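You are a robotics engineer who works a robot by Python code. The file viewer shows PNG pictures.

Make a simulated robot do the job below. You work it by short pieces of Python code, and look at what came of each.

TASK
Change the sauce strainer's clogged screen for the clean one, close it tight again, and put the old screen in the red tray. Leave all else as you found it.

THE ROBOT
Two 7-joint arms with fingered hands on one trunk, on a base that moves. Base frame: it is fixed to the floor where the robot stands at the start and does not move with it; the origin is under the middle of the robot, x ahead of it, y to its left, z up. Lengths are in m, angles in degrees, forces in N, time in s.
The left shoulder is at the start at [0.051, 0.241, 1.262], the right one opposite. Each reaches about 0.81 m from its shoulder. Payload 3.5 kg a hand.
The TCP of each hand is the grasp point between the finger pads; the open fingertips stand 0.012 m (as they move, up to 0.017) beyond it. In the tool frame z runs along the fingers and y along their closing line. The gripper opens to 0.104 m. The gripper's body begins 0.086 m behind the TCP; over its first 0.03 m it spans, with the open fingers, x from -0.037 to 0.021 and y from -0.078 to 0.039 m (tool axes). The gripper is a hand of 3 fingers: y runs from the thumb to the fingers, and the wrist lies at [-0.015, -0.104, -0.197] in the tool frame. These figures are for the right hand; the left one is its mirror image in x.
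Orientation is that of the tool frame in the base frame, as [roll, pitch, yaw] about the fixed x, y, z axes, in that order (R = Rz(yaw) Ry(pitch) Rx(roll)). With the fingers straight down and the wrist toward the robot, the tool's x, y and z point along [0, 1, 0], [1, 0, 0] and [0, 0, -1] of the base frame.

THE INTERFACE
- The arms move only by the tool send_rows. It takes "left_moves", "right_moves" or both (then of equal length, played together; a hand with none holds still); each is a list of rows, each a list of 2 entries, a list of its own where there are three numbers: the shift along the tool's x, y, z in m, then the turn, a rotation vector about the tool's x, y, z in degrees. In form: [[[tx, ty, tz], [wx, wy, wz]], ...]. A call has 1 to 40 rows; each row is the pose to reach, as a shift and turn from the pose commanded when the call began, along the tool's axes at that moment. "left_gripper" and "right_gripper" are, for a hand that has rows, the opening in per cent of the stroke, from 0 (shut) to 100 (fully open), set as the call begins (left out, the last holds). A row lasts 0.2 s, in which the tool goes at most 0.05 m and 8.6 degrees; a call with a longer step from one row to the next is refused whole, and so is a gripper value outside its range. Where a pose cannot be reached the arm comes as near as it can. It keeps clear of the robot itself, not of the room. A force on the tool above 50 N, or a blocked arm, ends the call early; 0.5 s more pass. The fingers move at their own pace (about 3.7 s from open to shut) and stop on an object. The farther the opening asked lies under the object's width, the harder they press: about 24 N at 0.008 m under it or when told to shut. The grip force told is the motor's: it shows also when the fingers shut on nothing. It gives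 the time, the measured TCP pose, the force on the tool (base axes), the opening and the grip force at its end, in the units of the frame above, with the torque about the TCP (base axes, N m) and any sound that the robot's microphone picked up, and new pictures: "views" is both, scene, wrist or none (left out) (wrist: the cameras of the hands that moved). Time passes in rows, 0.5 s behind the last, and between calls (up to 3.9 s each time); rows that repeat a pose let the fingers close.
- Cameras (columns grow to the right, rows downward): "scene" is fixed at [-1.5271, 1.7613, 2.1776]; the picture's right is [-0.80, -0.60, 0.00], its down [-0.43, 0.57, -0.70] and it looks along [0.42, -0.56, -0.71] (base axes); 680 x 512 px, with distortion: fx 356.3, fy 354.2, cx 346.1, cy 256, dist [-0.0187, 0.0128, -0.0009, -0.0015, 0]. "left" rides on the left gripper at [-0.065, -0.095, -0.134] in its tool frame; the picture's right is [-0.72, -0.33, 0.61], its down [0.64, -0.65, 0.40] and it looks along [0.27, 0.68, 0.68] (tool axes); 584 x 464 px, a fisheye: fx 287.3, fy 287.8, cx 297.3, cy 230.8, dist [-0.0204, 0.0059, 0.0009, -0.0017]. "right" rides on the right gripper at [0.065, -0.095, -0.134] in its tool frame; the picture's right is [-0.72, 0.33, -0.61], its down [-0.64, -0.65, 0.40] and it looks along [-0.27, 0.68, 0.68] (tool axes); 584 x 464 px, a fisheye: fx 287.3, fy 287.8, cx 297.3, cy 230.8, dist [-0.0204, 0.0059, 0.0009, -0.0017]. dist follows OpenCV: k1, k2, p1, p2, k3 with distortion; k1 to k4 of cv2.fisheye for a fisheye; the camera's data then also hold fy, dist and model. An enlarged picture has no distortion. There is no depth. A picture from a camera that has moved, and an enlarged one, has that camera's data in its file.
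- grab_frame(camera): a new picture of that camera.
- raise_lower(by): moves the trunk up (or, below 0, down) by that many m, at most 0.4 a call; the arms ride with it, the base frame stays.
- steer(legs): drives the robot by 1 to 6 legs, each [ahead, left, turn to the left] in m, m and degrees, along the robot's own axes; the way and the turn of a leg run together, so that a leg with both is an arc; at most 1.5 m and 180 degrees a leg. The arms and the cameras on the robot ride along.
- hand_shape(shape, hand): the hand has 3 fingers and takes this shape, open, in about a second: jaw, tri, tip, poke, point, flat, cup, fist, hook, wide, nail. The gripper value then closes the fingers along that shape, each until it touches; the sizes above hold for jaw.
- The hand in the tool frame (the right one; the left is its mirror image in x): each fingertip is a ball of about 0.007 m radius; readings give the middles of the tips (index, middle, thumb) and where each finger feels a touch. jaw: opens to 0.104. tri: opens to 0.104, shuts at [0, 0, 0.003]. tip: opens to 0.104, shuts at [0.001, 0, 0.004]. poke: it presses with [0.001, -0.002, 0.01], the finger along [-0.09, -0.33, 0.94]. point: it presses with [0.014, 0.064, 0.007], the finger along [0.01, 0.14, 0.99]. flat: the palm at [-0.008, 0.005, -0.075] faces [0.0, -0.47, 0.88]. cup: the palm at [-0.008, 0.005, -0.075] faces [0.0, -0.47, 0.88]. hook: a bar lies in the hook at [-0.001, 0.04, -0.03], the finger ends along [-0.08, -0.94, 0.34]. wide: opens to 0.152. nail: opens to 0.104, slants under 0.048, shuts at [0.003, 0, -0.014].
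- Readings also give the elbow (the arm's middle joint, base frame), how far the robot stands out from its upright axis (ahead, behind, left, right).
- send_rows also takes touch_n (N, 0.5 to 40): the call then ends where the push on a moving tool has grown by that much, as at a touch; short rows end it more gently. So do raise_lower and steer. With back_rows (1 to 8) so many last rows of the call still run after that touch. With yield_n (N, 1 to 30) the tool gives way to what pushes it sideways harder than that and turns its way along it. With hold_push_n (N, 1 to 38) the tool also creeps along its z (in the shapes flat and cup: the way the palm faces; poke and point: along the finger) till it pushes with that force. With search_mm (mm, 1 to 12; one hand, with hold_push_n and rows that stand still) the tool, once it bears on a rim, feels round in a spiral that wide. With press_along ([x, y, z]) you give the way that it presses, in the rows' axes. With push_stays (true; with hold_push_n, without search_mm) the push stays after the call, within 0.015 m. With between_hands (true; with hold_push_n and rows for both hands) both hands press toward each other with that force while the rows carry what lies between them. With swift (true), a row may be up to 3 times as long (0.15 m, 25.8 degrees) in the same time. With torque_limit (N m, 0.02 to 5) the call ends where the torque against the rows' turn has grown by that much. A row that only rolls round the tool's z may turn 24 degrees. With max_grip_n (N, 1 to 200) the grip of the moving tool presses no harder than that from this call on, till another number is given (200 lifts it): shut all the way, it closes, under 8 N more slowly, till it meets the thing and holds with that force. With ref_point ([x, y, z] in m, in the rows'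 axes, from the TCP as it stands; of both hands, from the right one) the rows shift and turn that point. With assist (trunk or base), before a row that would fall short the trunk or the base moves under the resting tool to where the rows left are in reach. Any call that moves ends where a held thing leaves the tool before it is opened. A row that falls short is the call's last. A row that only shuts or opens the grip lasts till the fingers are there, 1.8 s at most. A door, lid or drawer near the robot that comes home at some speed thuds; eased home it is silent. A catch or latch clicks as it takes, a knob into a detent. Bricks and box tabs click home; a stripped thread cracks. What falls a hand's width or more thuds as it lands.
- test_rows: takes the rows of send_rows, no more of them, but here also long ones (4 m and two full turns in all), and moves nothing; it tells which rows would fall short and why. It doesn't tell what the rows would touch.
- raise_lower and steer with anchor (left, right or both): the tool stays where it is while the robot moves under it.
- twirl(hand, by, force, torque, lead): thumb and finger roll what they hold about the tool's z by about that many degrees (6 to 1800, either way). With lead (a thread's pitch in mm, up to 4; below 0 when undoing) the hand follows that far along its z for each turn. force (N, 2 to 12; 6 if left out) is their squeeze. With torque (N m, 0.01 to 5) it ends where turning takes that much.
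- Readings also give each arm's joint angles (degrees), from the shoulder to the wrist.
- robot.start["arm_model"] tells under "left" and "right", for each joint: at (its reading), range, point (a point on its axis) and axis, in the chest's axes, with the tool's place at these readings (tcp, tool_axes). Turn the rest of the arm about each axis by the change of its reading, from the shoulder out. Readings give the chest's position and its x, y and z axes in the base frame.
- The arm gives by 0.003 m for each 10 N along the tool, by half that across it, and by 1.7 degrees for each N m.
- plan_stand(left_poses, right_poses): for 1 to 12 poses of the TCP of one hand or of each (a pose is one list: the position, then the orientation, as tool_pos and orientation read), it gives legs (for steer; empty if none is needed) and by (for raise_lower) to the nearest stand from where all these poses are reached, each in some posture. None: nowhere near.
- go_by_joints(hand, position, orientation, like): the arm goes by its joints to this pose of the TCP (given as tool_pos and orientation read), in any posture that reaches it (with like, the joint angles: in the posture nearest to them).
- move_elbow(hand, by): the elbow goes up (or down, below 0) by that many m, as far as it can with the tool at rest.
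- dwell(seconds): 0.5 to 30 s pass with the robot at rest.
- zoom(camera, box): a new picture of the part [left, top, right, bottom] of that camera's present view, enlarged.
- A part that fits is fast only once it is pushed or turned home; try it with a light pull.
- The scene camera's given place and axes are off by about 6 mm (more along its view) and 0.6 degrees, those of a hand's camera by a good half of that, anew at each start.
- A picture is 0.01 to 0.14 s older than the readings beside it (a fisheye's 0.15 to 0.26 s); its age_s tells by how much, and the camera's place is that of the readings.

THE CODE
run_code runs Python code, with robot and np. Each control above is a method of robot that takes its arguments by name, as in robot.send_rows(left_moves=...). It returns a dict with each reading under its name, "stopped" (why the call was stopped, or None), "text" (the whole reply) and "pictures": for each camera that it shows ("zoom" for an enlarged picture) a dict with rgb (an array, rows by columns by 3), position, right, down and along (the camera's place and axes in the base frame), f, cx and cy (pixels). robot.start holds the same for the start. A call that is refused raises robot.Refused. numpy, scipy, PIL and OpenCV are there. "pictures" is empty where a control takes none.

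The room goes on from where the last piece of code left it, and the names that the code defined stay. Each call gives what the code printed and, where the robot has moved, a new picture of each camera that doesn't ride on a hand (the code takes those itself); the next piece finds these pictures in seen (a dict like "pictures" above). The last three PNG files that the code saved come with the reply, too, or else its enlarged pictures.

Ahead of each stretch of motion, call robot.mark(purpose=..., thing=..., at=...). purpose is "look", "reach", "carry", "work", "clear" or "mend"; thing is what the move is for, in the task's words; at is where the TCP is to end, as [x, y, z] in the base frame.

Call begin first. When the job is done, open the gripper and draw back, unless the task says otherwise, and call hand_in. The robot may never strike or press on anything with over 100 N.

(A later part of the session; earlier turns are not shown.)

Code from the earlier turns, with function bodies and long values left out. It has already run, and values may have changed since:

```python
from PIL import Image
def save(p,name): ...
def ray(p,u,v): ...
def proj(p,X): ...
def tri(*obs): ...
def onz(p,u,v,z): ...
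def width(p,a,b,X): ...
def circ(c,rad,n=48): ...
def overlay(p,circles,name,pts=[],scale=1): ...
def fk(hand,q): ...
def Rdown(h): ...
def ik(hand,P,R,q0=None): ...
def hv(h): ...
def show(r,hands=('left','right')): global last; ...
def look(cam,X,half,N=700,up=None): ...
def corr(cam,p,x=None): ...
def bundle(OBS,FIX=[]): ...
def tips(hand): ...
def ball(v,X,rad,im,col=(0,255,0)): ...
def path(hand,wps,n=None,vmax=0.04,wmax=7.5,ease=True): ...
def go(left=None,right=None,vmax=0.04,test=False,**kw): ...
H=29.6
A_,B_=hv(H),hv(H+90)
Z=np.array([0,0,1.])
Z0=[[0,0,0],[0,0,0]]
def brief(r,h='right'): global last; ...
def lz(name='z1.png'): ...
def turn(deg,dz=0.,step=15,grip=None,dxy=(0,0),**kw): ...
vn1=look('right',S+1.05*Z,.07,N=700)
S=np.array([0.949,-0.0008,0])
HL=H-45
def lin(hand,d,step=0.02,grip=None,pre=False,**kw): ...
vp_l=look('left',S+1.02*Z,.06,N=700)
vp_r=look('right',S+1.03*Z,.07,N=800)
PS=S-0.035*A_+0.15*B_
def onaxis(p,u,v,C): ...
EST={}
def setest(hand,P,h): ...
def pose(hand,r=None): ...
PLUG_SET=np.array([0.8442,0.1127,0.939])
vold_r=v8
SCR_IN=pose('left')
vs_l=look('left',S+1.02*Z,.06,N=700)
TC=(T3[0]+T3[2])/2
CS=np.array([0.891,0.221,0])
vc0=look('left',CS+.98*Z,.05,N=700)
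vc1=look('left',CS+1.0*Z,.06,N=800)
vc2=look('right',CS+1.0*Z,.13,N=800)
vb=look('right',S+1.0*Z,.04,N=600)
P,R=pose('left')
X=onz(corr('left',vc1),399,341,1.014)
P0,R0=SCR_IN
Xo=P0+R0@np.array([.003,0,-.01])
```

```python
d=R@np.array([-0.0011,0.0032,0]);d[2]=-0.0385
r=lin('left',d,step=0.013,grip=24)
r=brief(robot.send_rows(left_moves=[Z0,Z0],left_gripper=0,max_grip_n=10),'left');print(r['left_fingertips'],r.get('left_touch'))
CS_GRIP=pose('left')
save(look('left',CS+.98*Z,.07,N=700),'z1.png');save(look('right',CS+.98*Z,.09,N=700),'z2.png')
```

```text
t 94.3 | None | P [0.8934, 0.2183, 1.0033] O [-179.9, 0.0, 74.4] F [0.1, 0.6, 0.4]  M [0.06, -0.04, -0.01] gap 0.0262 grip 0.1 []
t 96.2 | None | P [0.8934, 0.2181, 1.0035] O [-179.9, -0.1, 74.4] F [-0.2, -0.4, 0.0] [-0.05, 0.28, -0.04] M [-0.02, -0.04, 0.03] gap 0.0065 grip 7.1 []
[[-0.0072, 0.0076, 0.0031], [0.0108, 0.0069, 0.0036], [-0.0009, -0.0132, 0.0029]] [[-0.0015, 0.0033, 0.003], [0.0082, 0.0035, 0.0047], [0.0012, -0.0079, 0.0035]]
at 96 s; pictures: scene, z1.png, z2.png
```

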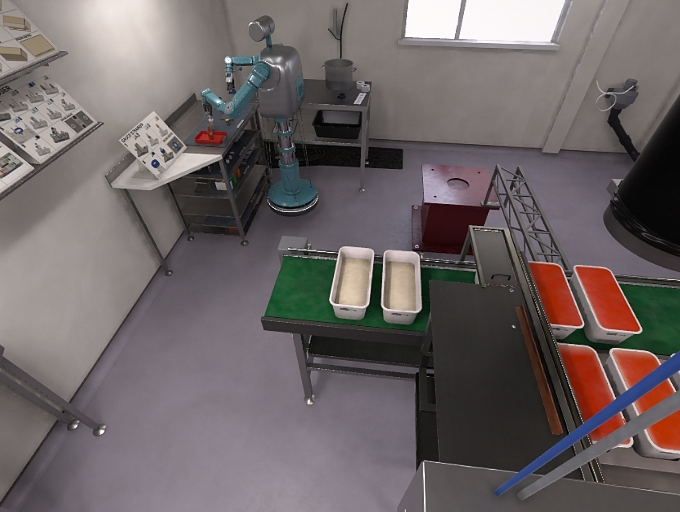

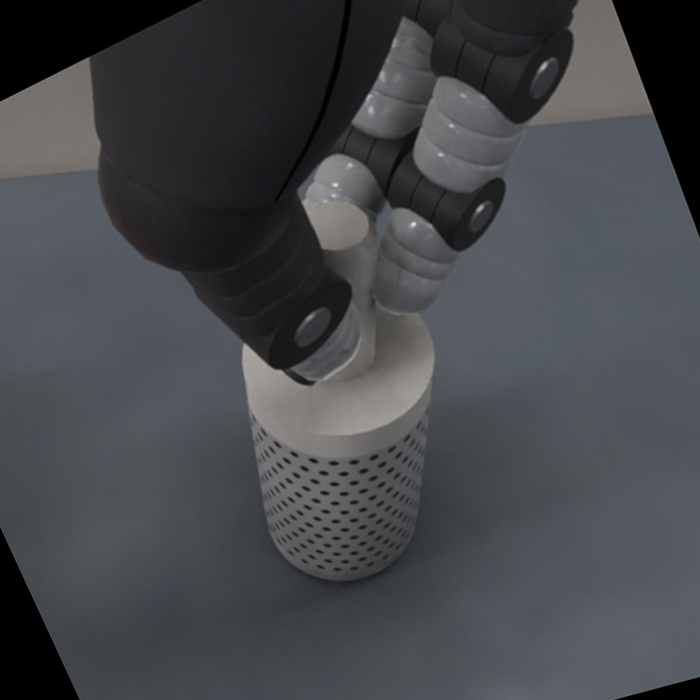

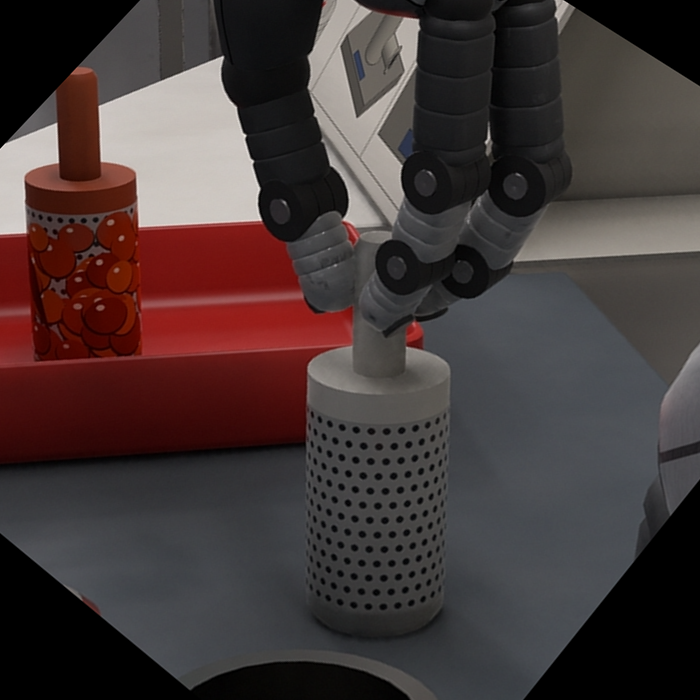

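```python
SL=np.array([0.9492,-0.0022,0])
robot.mark(purpose='carry',thing='clean screen',at=(SL+1.024*Z).tolist())
P,R=pose('left')
r=go([(P+0.06*Z,Rdown(HL)),(np.r_[(P*0.75+SL*0.25)[:2],1.12],None),(SL+0.02*B_+1.128*Z,None),(SL+1.114*Z,None)],vmax=0.032)
print(r['left_fingertips'],r.get('left_touch'))
```

```text
t 98.9 stopped None
left [0.9495, -0.0012, 1.1152] [-179.8, -0.1, 74.5] F [-0.4, 0.4, -0.2] M [0.01, -0.04, 0.0] gap 0.0055 grip 7.0
[[-0.0056, 0.0065, 0.0028], [0.0118, 0.0064, 0.0039], [-0.0009, -0.0132, 0.0029]] [[-0.0014, 0.0025, 0.0031], [0.0075, 0.003, 0.0044], [0.0013, -0.008, 0.0036]]
at 99 s; pictures: scene
```

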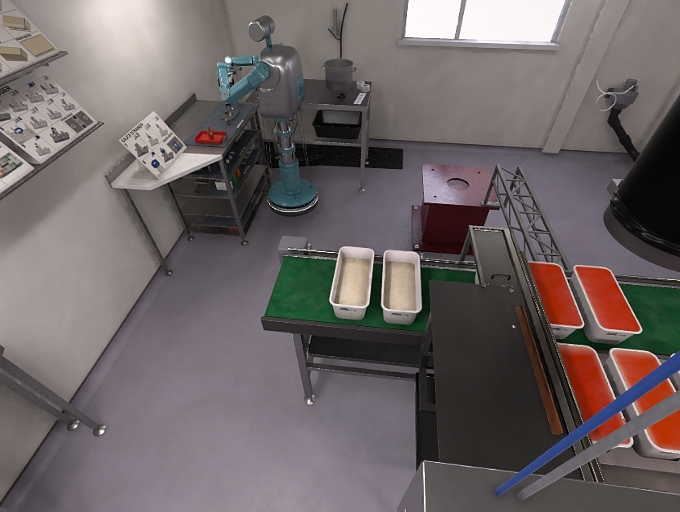

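```python
w1=look('left',S+1.04*Z,.07,N=900);w2=look('right',S+1.04*Z,.08,N=900)
save(w1,'z1.png');save(w2,'z2.png')
```

```text
at 99 s; pictures: z1.png, z2.png
```

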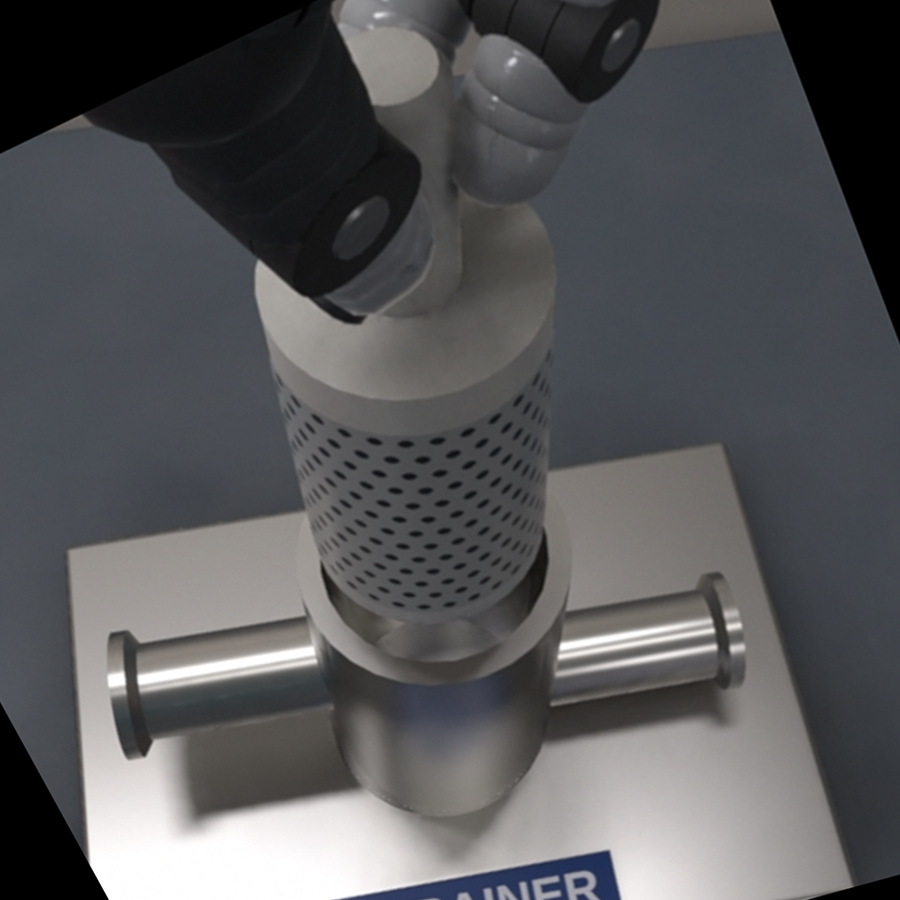

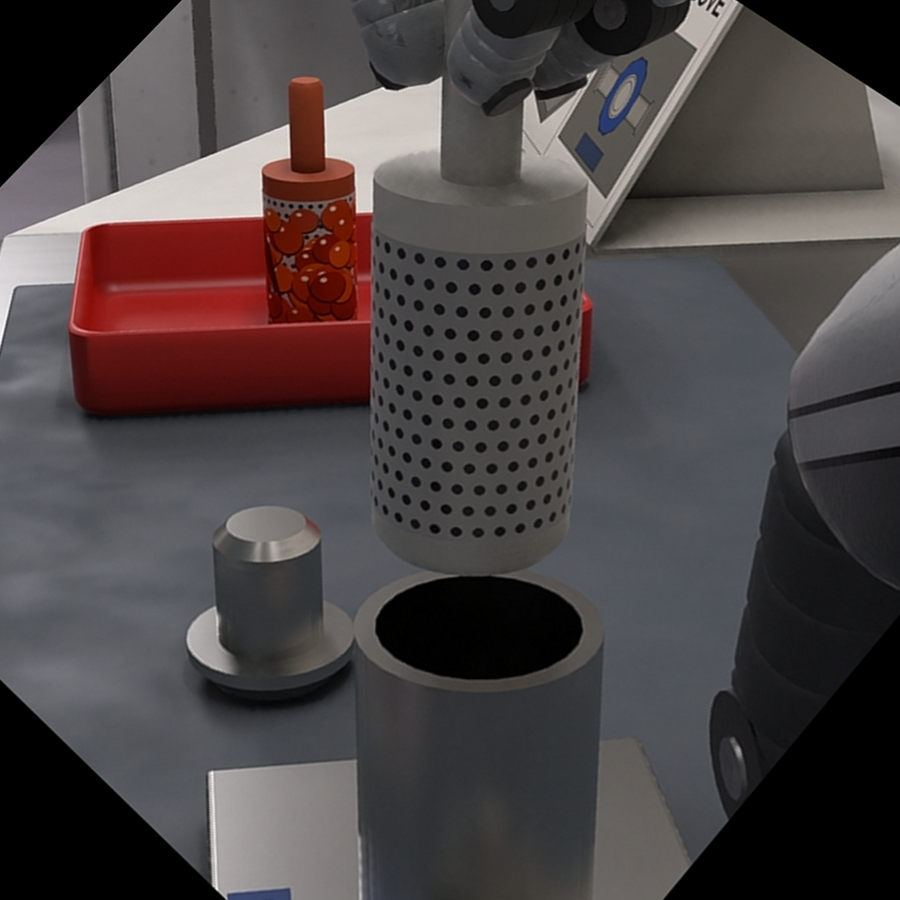

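```python
def lat(p,u,v,C):
    """signed sideways offset of pixel's ray from the upright axis through C, and the sideways direction"""
    o,d=ray(p,u,v);f=(C-o)*[1,1,0];f/=np.linalg.norm(f);n=np.cross(f,Z)
    t=((C-o)@f)/(d@f);return (o+t*d-C)@n,n
def off(pL,uvL,refL,pR,uvR,refR):
    pL,pR=corr('left',pL),corr('right',pR)
    a,n1=lat(pL,*uvL,S);a0,_=lat(pL,*refL,S);b,n2=lat(pR,*uvR,S);b0,_=lat(pR,*refR,S)
    return np.r_[np.linalg.solve(np.array([n1[:2],n2[:2]]),[a-a0,b-b0]),0]
o_top=off(w1,(405.5,275),(434.5,562),w2,(480,178),(479.5,627));o_bot=off(w1,(431,530),(434.5,562),w2,(470.5,525),(479.5,627))
o_chk=off(w1,(441,720),(434.5,562),w2,(478,890),(479.5,627))
print(o_top,o_bot,o_chk)
ax=(o_top-o_bot)+0.4*o_chk+0.066*Z;ax/=np.linalg.norm(ax);w=np.cross(ax,Z);print(np.degrees(w))
P,R=pose('left');foot=np.array([0.003,-0.001,0.097])
d=-o_bot-0.009*Z
r=brief(robot.send_rows(left_moves=[[(R.T@d*s).tolist(),np.degrees(R.T@w*s).tolist()] for s in(0.5,1)],ref_point=foot.tolist()),'left')
```

```text
[-0.0015  0.0022  0.    ] [-0.0019 -0.0002  0.    ] [ 0.0003 -0.0004  0.    ]
[ 2.0042 -0.4601  0.    ]
t 99.8 | None | P [0.9516, -0.005, 1.1045] O [179.9, -2.2, 74.6] F [0.0, 0.4, -0.5]  M [0.01, 0.0, 0.01] gap 0.007 grip 7.8 []
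at 100 s; pictures: scene
```

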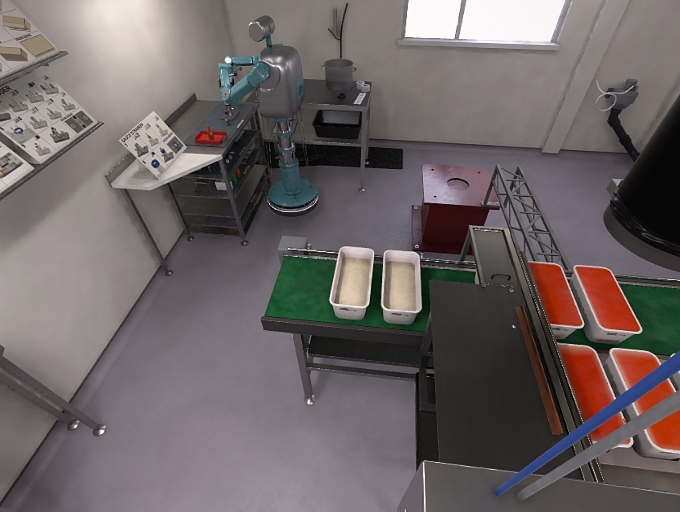

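```python
w1=look('left',S+1.04*Z,.07,N=900);w2=look('right',S+1.04*Z,.08,N=900)
save(w1,'z1.png');save(w2,'z2.png')
```

```text
at 100 s; pictures: z1.png, z2.png
```

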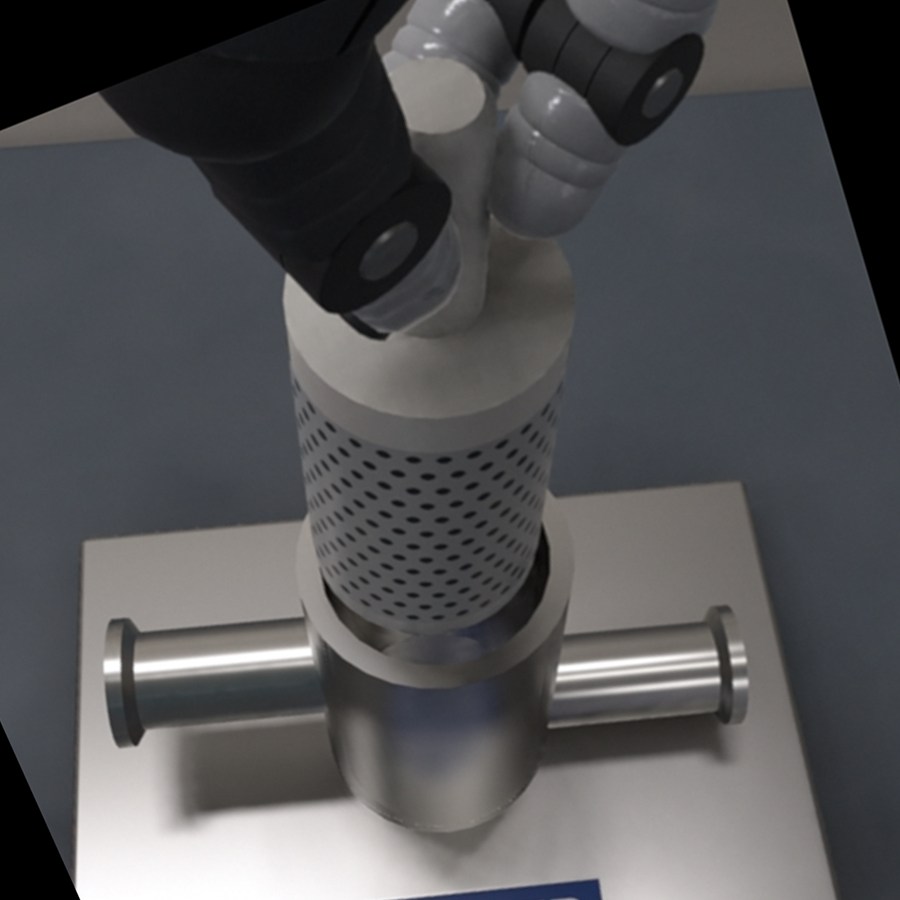

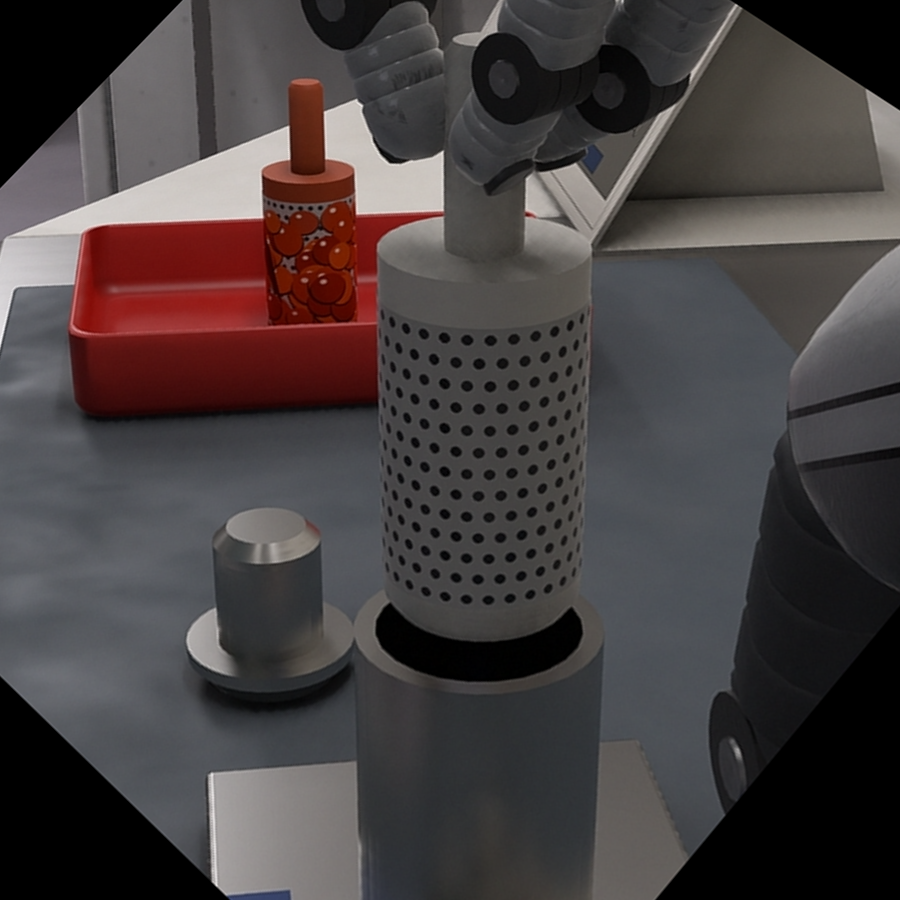

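```python
o_bot=off(w1,(427,540),(435.5,566),w2,(483,585),(479.5,629));o_top=off(w1,(429.5,303),(435.5,566),w2,(484.5,250),(479.5,629));print(o_bot,o_top)
def wrows(hand,ds):
    P,R=pose(hand);return [[(R.T@np.array(d)).tolist(),[0,0,0]] for d in ds]
ds=[-o_bot*0.9-0.002*Z]+[-o_bot*0.9-(0.002+0.004*i)*Z for i in range(1,23)]
r=brief(robot.send_rows(left_moves=wrows('left',ds),touch_n=4),'left');print(r['left_fingertips'],r.get('left_touch'))
save(look('left',S+1.02*Z,.06,N=700),'z1.png');save(look('right',S+1.03*Z,.07,N=800),'z2.png')
```

```text
[0.0001 0.0015 0.    ] [0.0003 0.0001 0.    ]
t 104.9 | stopped in row 23 (left hand): the force on the tool changed by as much as was asked; the commanded pose now lies on the row's line, as far along as the tool got | P [0.951, -0.0059, 1.0216] O [179.9, -2.2, 74.6] F [-0.3, 0.8, 0.6]  M [0.05, -0.05, 0.04] gap 0.0055 grip 10.9 ["stopped in row 23 (left hand): the force on the tool changed by as much as was asked; the commanded pose now lies on the row's line, as far along as the tool got"]
[[-0.0056, 0.0065, 0.0028], [0.0105, 0.0066, 0.0034], [0.0011, -0.0138, 0.0034]] [[-0.0014, 0.0025, 0.0032], [0.0079, 0.0024, 0.0045], [0.001, -0.0081, 0.0036]]
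at 105 s; pictures: scene, z1.png, z2.png
```

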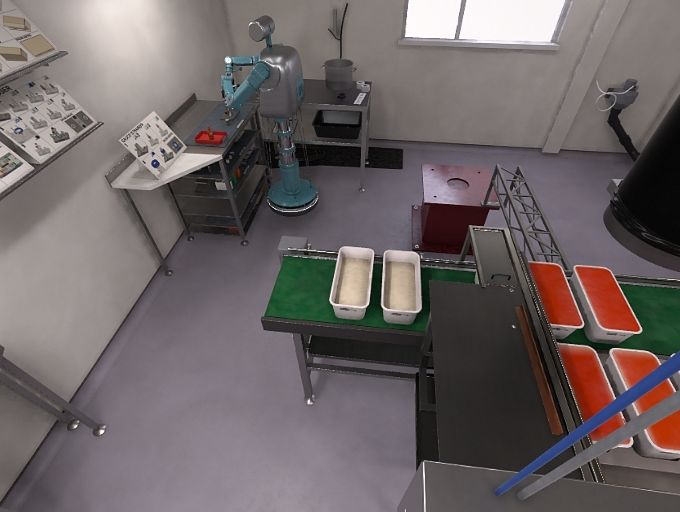

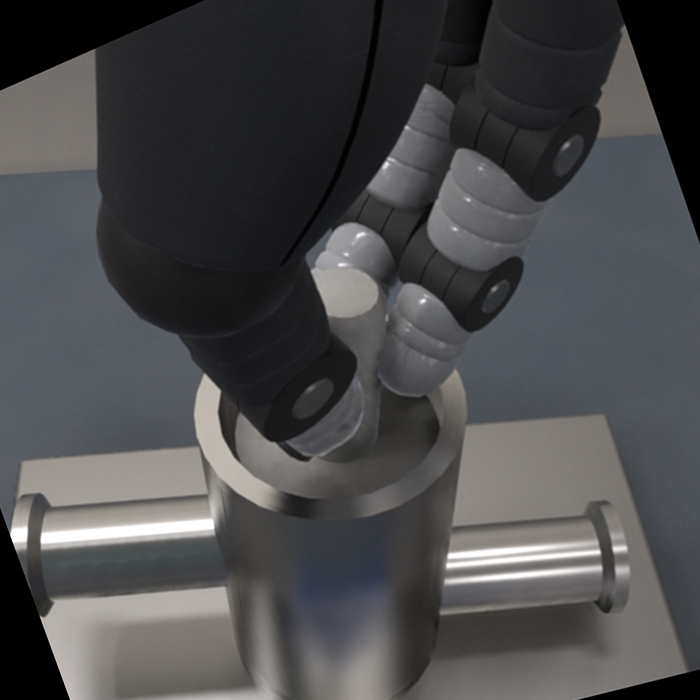

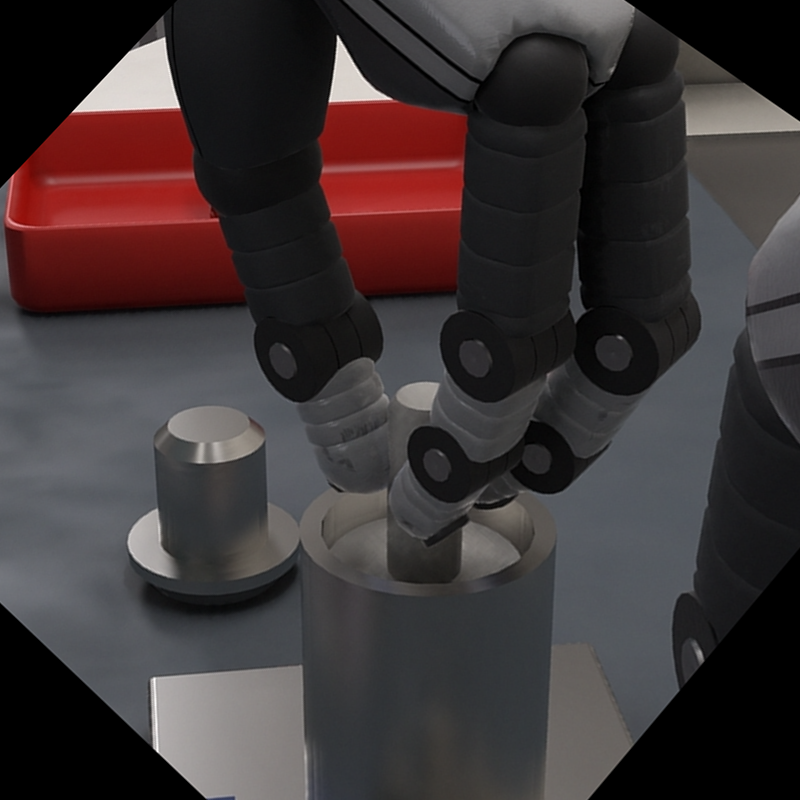

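```python
robot.mark(purpose='clear',thing='clean screen',at=(S+1.065*Z).tolist())
dd=0.001*B_+0.0004*A_
r=brief(robot.send_rows(left_moves=wrows('left',[dd,dd]),left_gripper=30),'left')
P,R=pose('left')
robot.mark(purpose='reach',thing='steel plug of the sauce strainer',at=PLUG_SET.tolist())
r=go([(P+0.042*Z,None),(PS*0.6+S*0.4+1.062*Z,Rdown(HL)),(PLUG_SET+0.075*Z,None),(PLUG_SET+0.038*Z,None)],vmax=0.032,left_gripper=40)
```

```text
t 105.8 | None | P [0.9489, -0.0059, 1.0232] O [179.9, -2.1, 74.5] F [-0.2, -0.5, 0.0]  M [0.0, -0.02, 0.0] gap 0.0102 grip 0.0 []
t 108.1 stopped None
left [0.8437, 0.1125, 0.9766] [-179.9, -0.1, 74.9] F [-0.2, -0.9, 0.2] M [0.01, 0.01, 0.03] gap 0.0399 grip 0.1
at 108 s; pictures: scene
```

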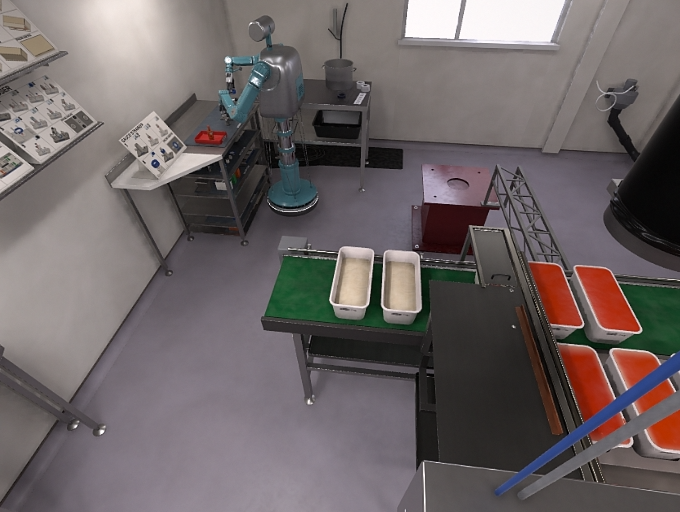

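```python
w2=look('right',S+1.03*Z,.07,N=800);Image.fromarray(np.hstack([vold_r['rgb'][300:700,250:620],w2['rgb'][300:700,250:620]])).resize((1480,800),Image.BICUBIC).save('z1.png')
w3=look('left',S+1.01*Z,.05,N=800);save(w3,'z2.png')
w1=look('left',PLUG_SET,.07,N=800);save(w1,'z3.png')
```

```text
at 108 s; pictures: z1.png, z2.png, z3.png
```

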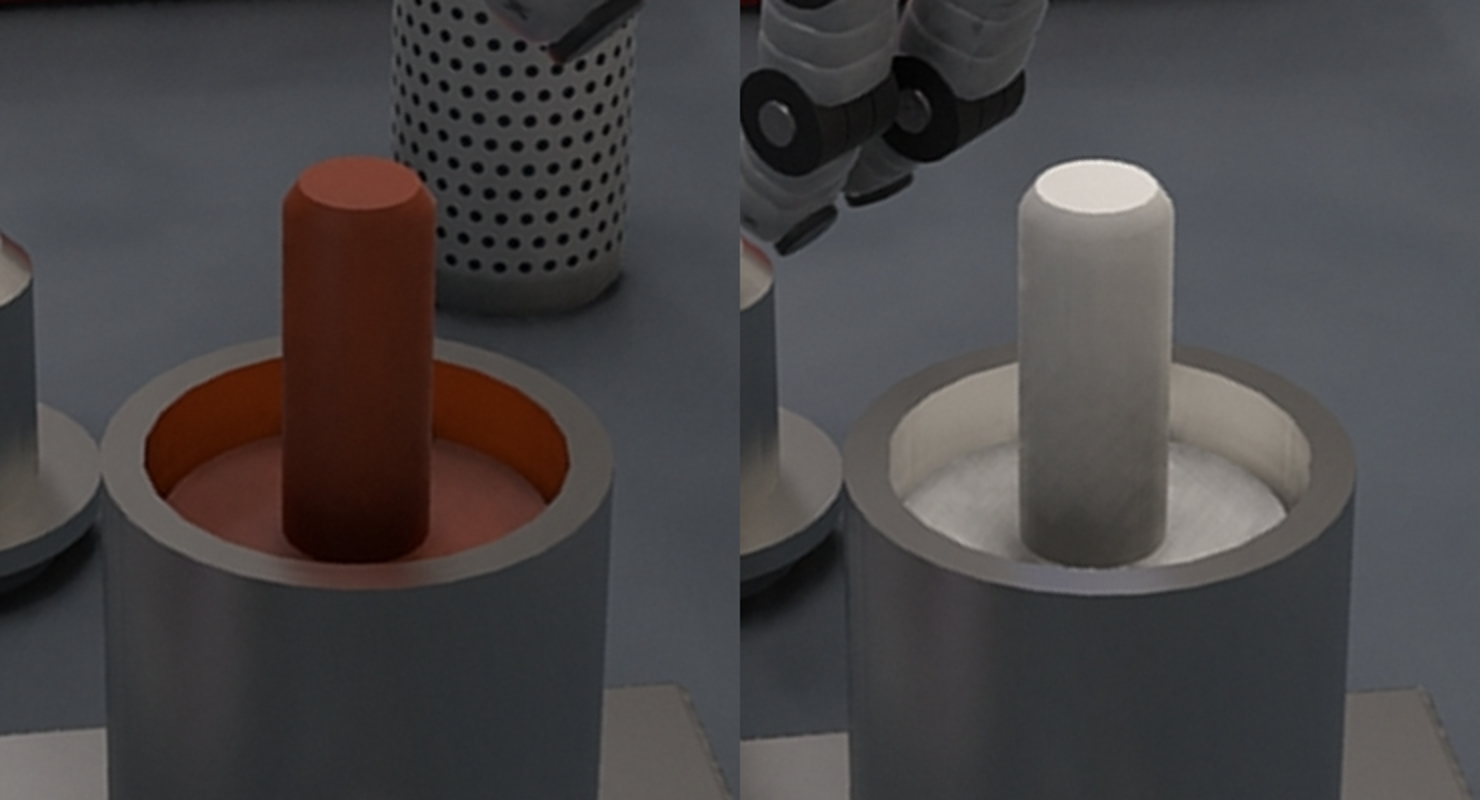

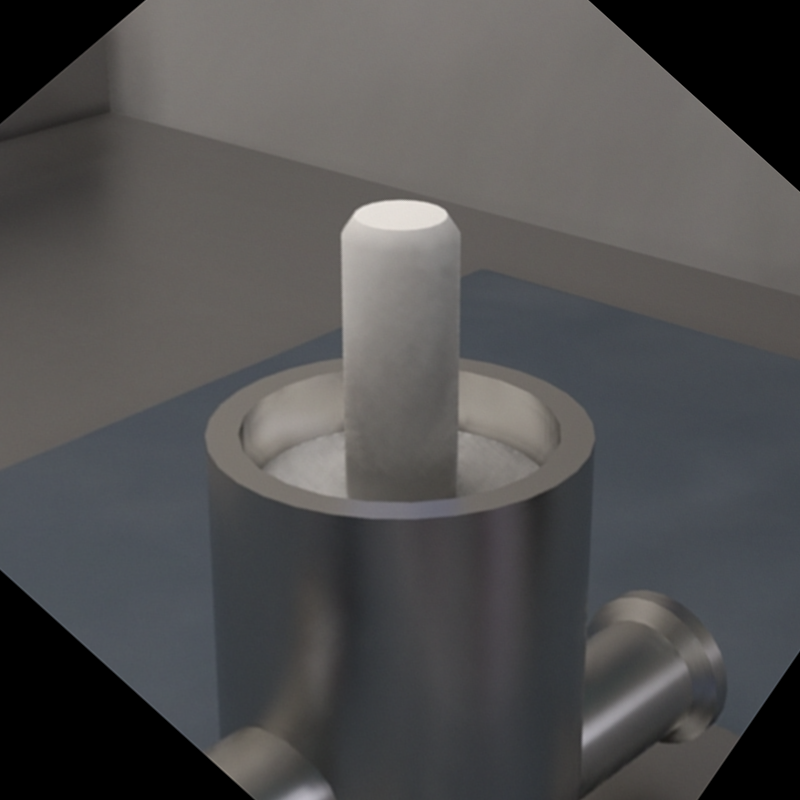

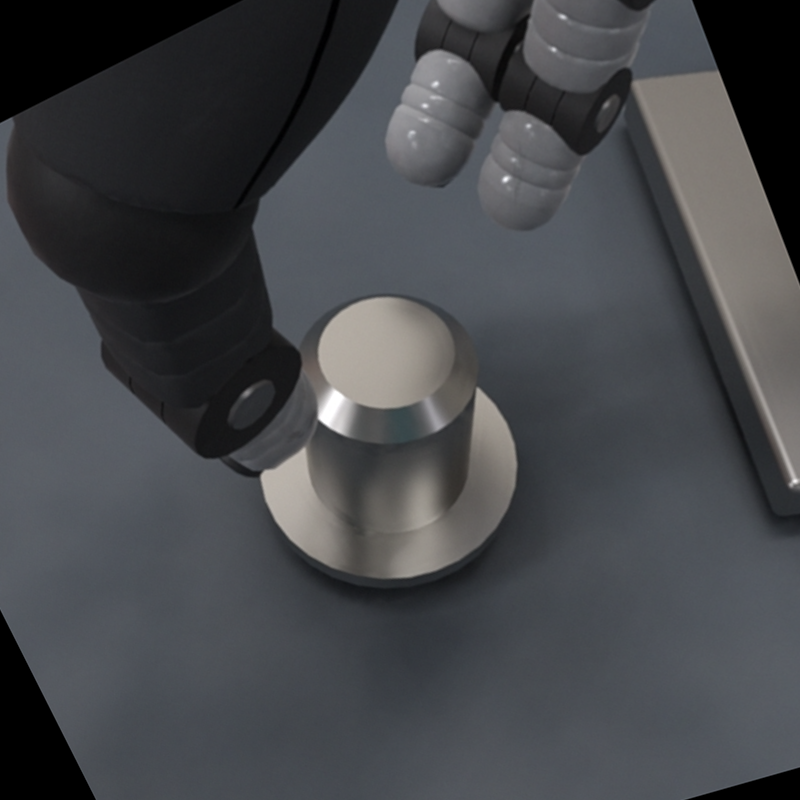

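```python
P,R=pose('left');X=onz(corr('left',w1),387,352,0.953);t=R.T@(X-P);print(t)
d=R@np.clip([t[0]-0.0018,t[1]+0.0007,0],-0.002,0.002);d[2]=0.9385-P[2];print(d)
r=lin('left',d,step=0.013,grip=36)
r=brief(robot.send_rows(left_moves=[Z0,Z0],left_gripper=0,max_grip_n=16),'left');print(r['left_fingertips'],r.get('left_touch'))
if r['left_finger_gap']>0.016 and len(r.get('left_touch') or [])==3:
    SP=np.array([0.9495,-0.0008,0]);P,R=pose('left')
    robot.mark(purpose='carry',thing='steel plug of the sauce strainer',at=(SP+1.029*Z).tolist())
    r=go([(P+0.08*Z,Rdown(HL)),(PS*0.6+SP*0.4+1.083*Z,None),(SP+0.015*B_+1.087*Z,None),(SP+1.074*Z,None)],vmax=0.032)
```

```text
[0.0015 0.0029 0.0236]
[ 0.0018 -0.0008 -0.0381]
t 109.1 | None | P [0.8454, 0.1132, 0.9384] O [-179.9, -0.1, 74.9] F [0.2, -0.2, -0.2]  M [0.01, 0.03, 0.01] gap 0.0375 grip 0.0 []
t 110.7 | None | P [0.8454, 0.1133, 0.9388] O [-179.9, -0.1, 74.9] F [-0.1, 0.4, 0.0] [-0.13, 0.24, 0.26] M [-0.01, 0.0, -0.01] gap 0.0199 grip 11.5 []
[[-0.0064, 0.0172, 0.0049], [0.011, 0.016, 0.0035], [0.0014, -0.02, 0.0027]] [[-0.004, 0.0123, 0.0054], [0.0074, 0.0121, 0.0042], [0.0014, -0.0152, 0.0029]]
t 113.1 stopped None
left [0.9517, -0.0015, 1.0735] [-179.9, 0.1, 74.4] F [0.0, -0.1, -2.4] M [0.03, -0.01, -0.01] gap 0.0194 grip 15.9
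at 113 s; pictures: scene
```

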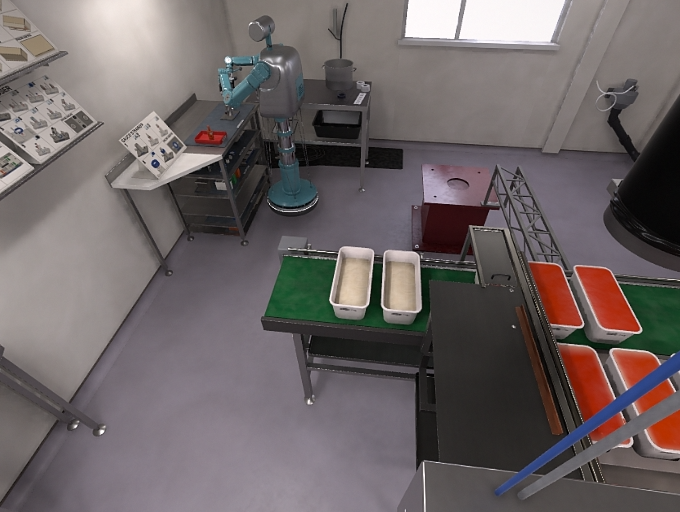

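```python
w1=look('left',S+1.04*Z,.06,N=900);w2=look('right',S+1.04*Z,.06,N=900)
save(w1,'z1.png');save(w2,'z2.png')
```

```text
at 113 s; pictures: z1.png, z2.png
```

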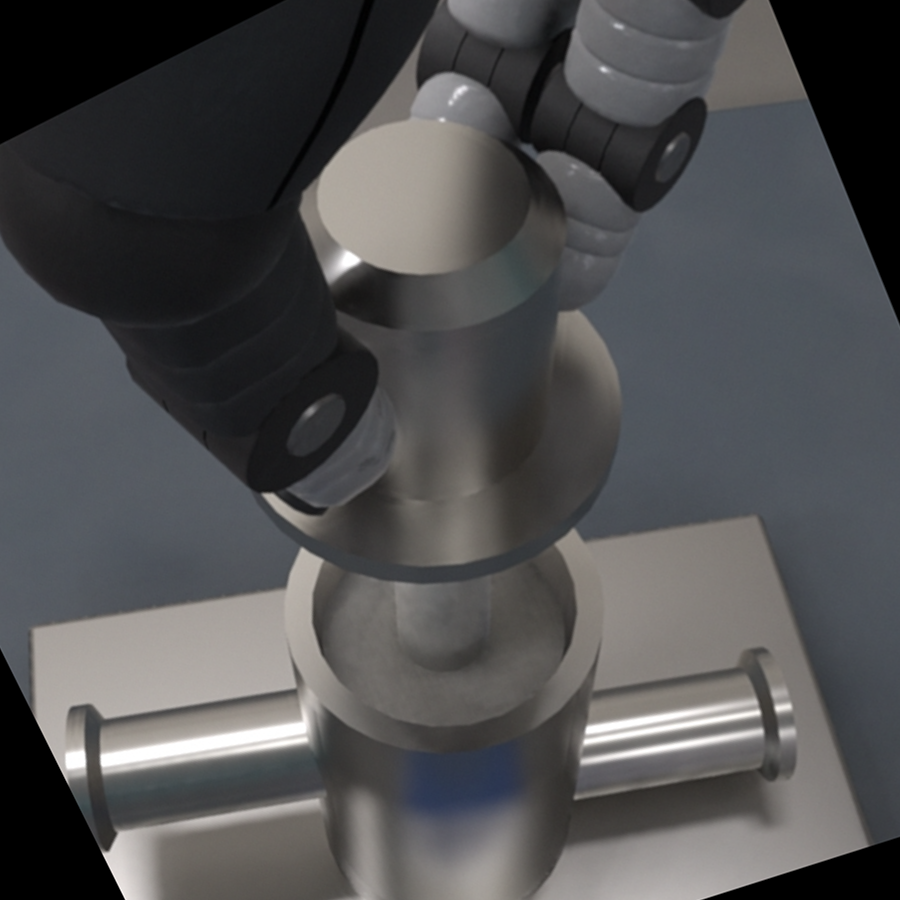

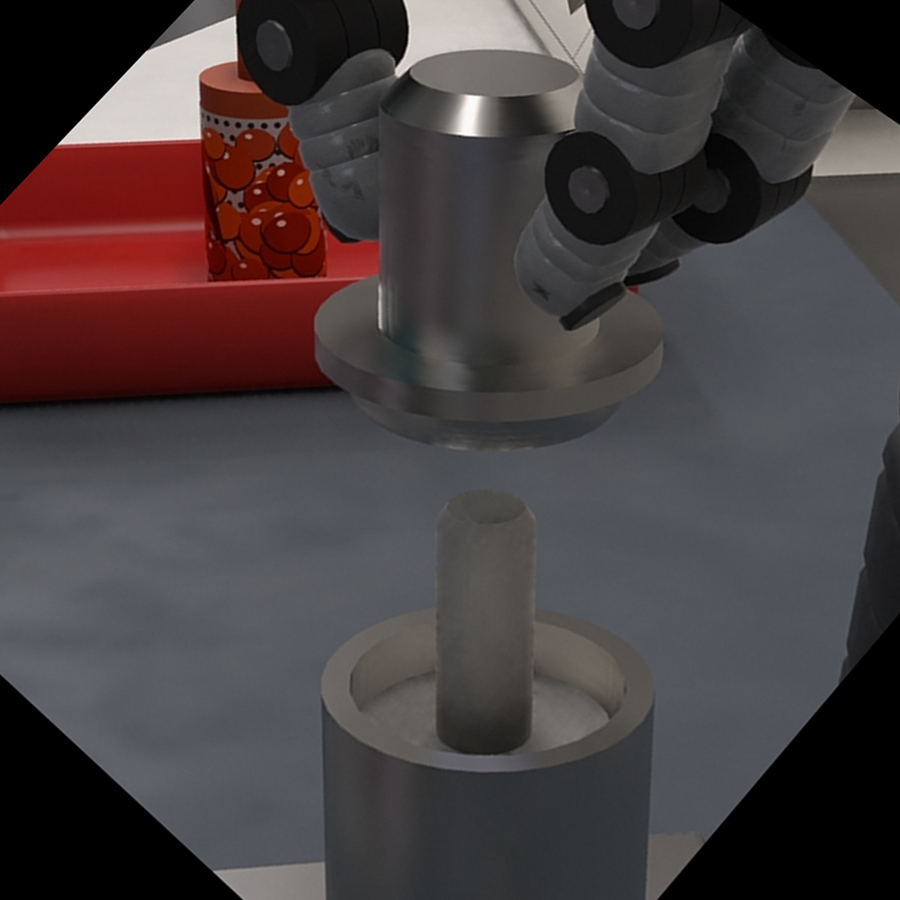

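```python
o=off(w1,(434,412),(444,615),w2,(488.5,330),(487.5,690));print(o)
ds=[-o*0.8-(0.004*i)*Z for i in range(1,14)]
r=brief(robot.send_rows(left_moves=wrows('left',ds),touch_n=7),'left');print(r['left_fingertips'],r.get('left_touch'))
a=look('left',S+1.02*Z,.06,N=700);b=look('right',S+1.03*Z,.07,N=800)
Image.fromarray(np.hstack([vp_l['rgb'],a['rgb']])).save('z1.png');Image.fromarray(np.hstack([vp_r['rgb'],b['rgb']])).save('z2.png')
```

```text
[-0.0006  0.0008  0.    ]
t 116.5 | stopped in row 13 (left hand): the force on the tool changed by as much as was asked; the commanded pose now lies on the row's line, as far along as the tool got | P [0.9506, -0.0014, 1.027] O [179.8, 0.2, 74.4] F [-1.1, -1.2, 0.8]  M [-0.01, 0.0, 0.01] gap 0.0195 grip 15.8 ["stopped in row 13 (left hand): the force on the tool changed by as much as was asked; the commanded pose now lies on the row's line, as far along as the tool got"]
[[-0.0056, 0.0166, 0.0044], [0.0123, 0.0159, 0.0037], [0.0014, -0.02, 0.0027]] [[-0.0033, 0.0127, 0.0039], [0.0086, 0.0116, 0.0044], [0.0001, -0.0152, 0.003]]
at 116 s; pictures: scene, z1.png, z2.png
```

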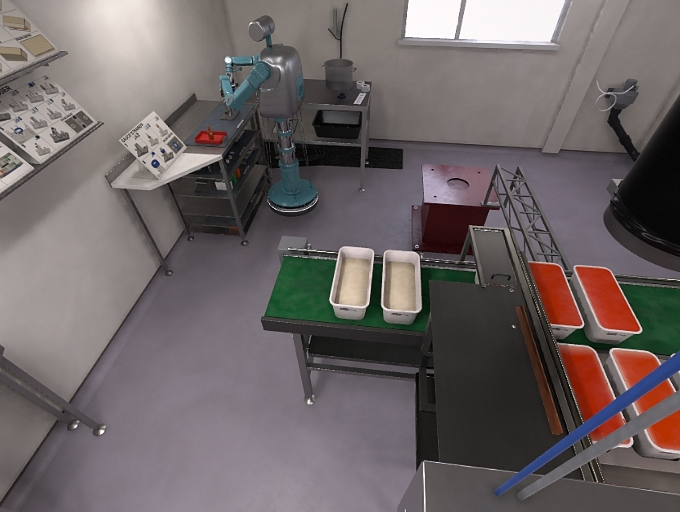

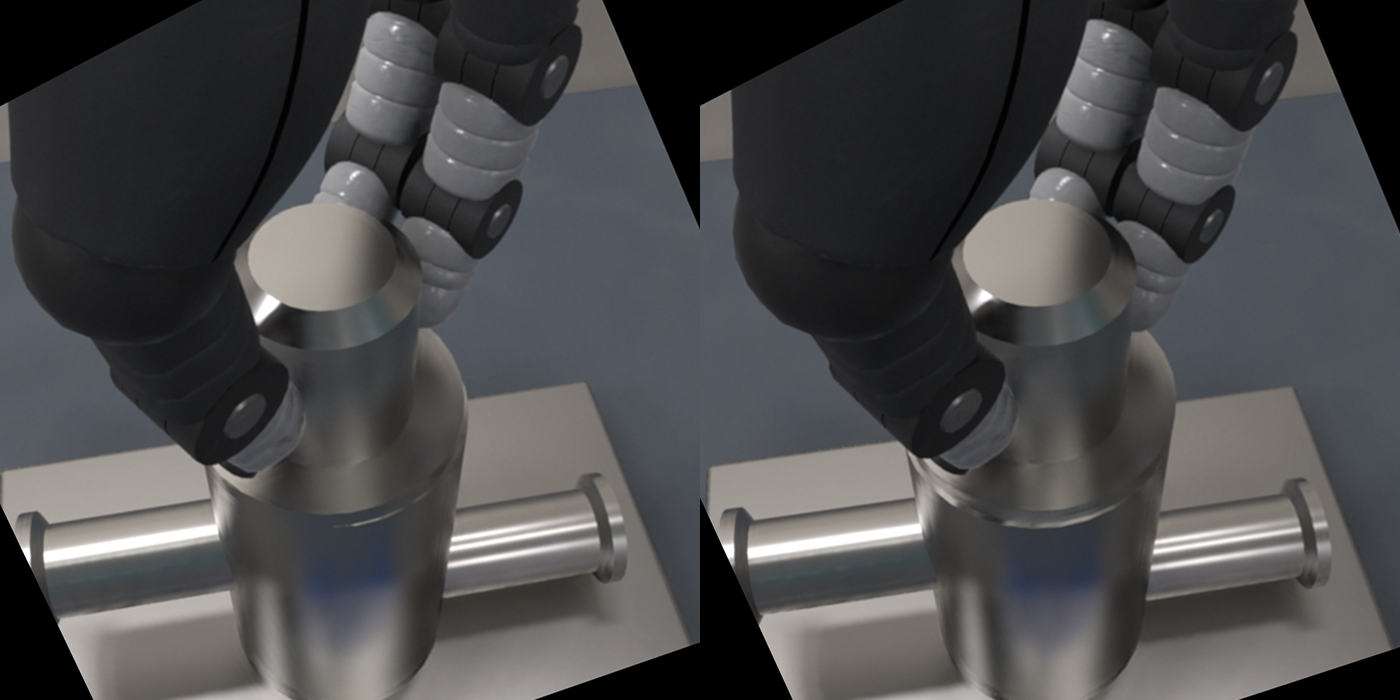

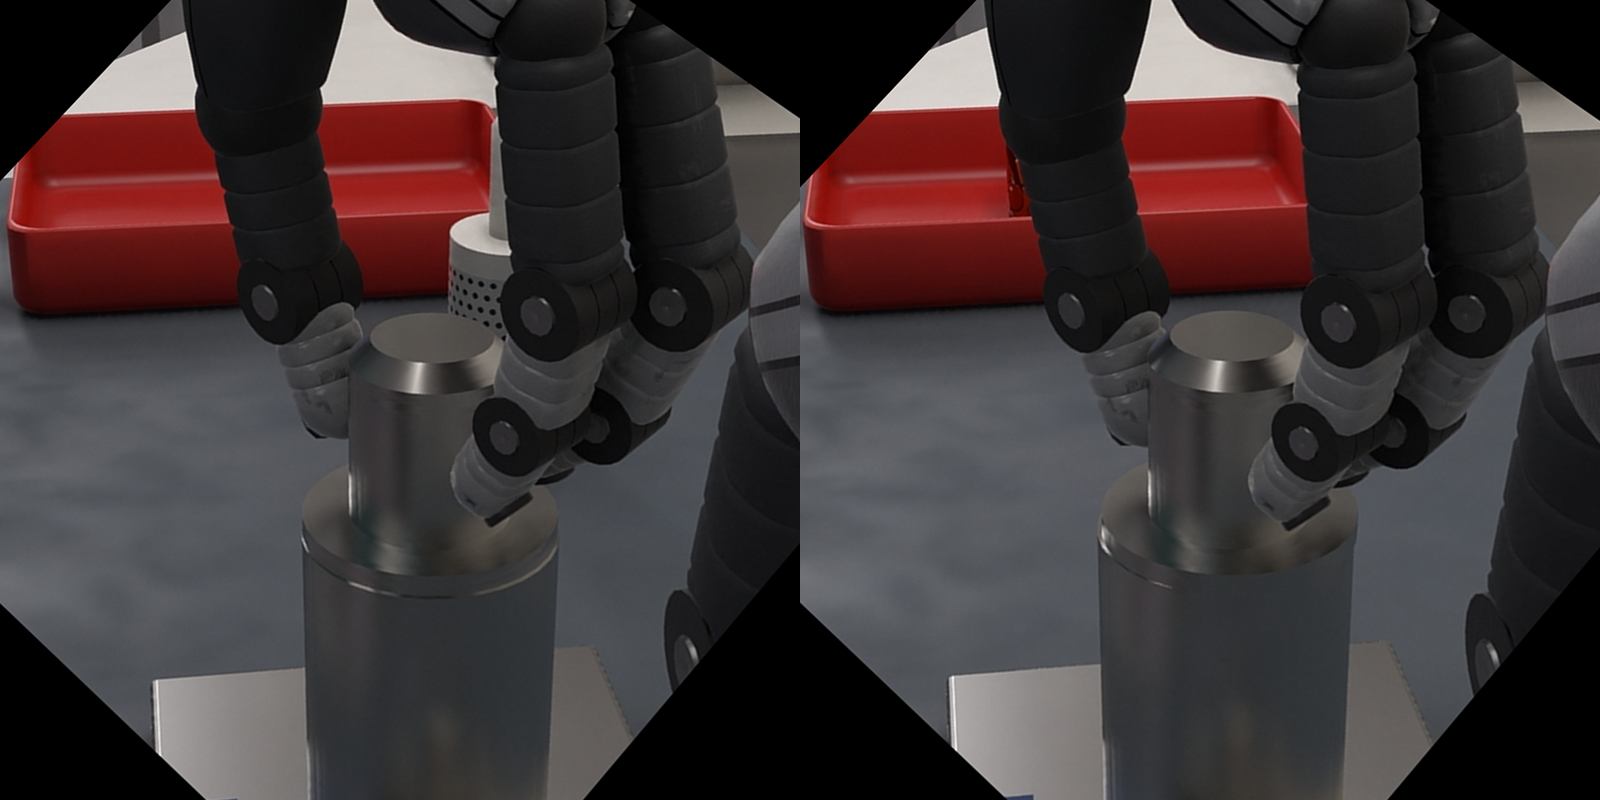

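```python
POST=np.array([0.796,0.131,1.099])
robot.mark(purpose='clear',thing='steel plug of the sauce strainer',at=POST.tolist())
r=brief(robot.send_rows(left_moves=[Z0]+wrows('left',[0.012*Z,0.032*Z,0.05*Z]),left_gripper=42),'left')
NP=np.array([0.9505,-0.001,0])
robot.mark(purpose='carry',thing='blue nut of the sauce strainer',at=(NP+1.017*Z).tolist())
Lt=[(POST,Rdown(HL))];Rt=[(NP+0.012*A_-0.13*B_+1.08*Z,Rdown(H+110)),(NP-0.015*B_+1.082*Z,Rdown(H+135)),(NP+1.069*Z,None)]
go(Lt,Rt,test=True)
r=go(Lt,Rt,vmax=0.03)
```

```text
t 118.7 | None | P [0.9504, -0.0032, 1.0778] O [179.8, 0.2, 74.4] F [0.1, 0.1, 0.0]  M [0.01, 0.01, -0.02] gap 0.0417 grip 0.0 []
every row is in reach
left fingertips at the last pose, as now bent (base frame): [[0.823, 0.118, 1.095], [0.828, 0.136, 1.095], [0.768, 0.14, 1.096]]
right fingertips at the last pose, as now bent (base frame): [[0.919, 0.0, 1.064], [0.923, 0.018, 1.064], [0.984, -0.011, 1.065]]
t 120.9 stopped None
left [0.7961, 0.1315, 1.1001] [179.8, -0.1, 74.4] F [-0.1, -0.4, 0.9] M [-0.01, -0.03, 0.0] gap 0.0418 grip 0.1
right [0.9503, -0.0029, 1.067] [179.9, -0.2, -105.5] F [-0.8, -0.4, -0.4] M [0.02, -0.01, 0.02] gap 0.0488 grip 15.5
at 121 s; pictures: scene
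```

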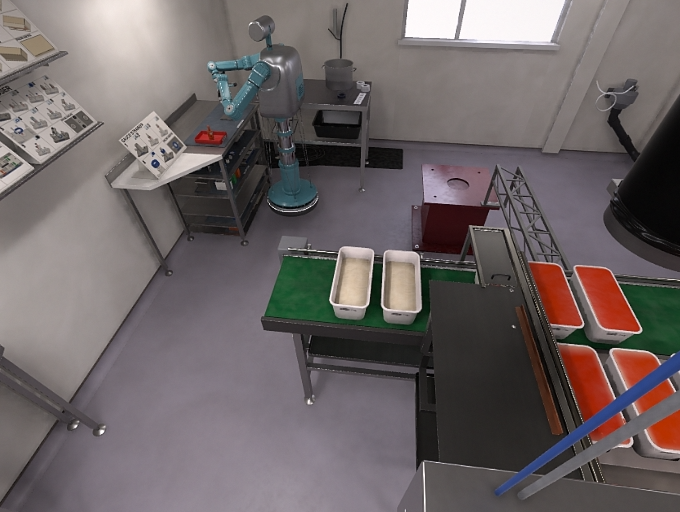

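```python
w1=look('left',S+1.035*Z,.055,N=900);w2=look('right',S+1.04*Z,.06,N=900)
save(w1,'z1.png');save(w2,'z2.png')
w3=look('right',S+1.05*Z,.07,N=700);Image.fromarray(np.hstack([vn1['rgb'],w3['rgb']])).save('z3.png')
print(last['right_fingertips'],last.get('right_touch'))
```

```text
[[0.0075, 0.031, 0.0048], [-0.0108, 0.032, 0.0043], [0.001, -0.0341, 0.0038]] [[0.0055, 0.0278, 0.0029], [-0.0096, 0.0276, 0.0043], [0.0003, -0.029, 0.0031]]
at 121 s; pictures: z1.png, z2.png, z3.png
```

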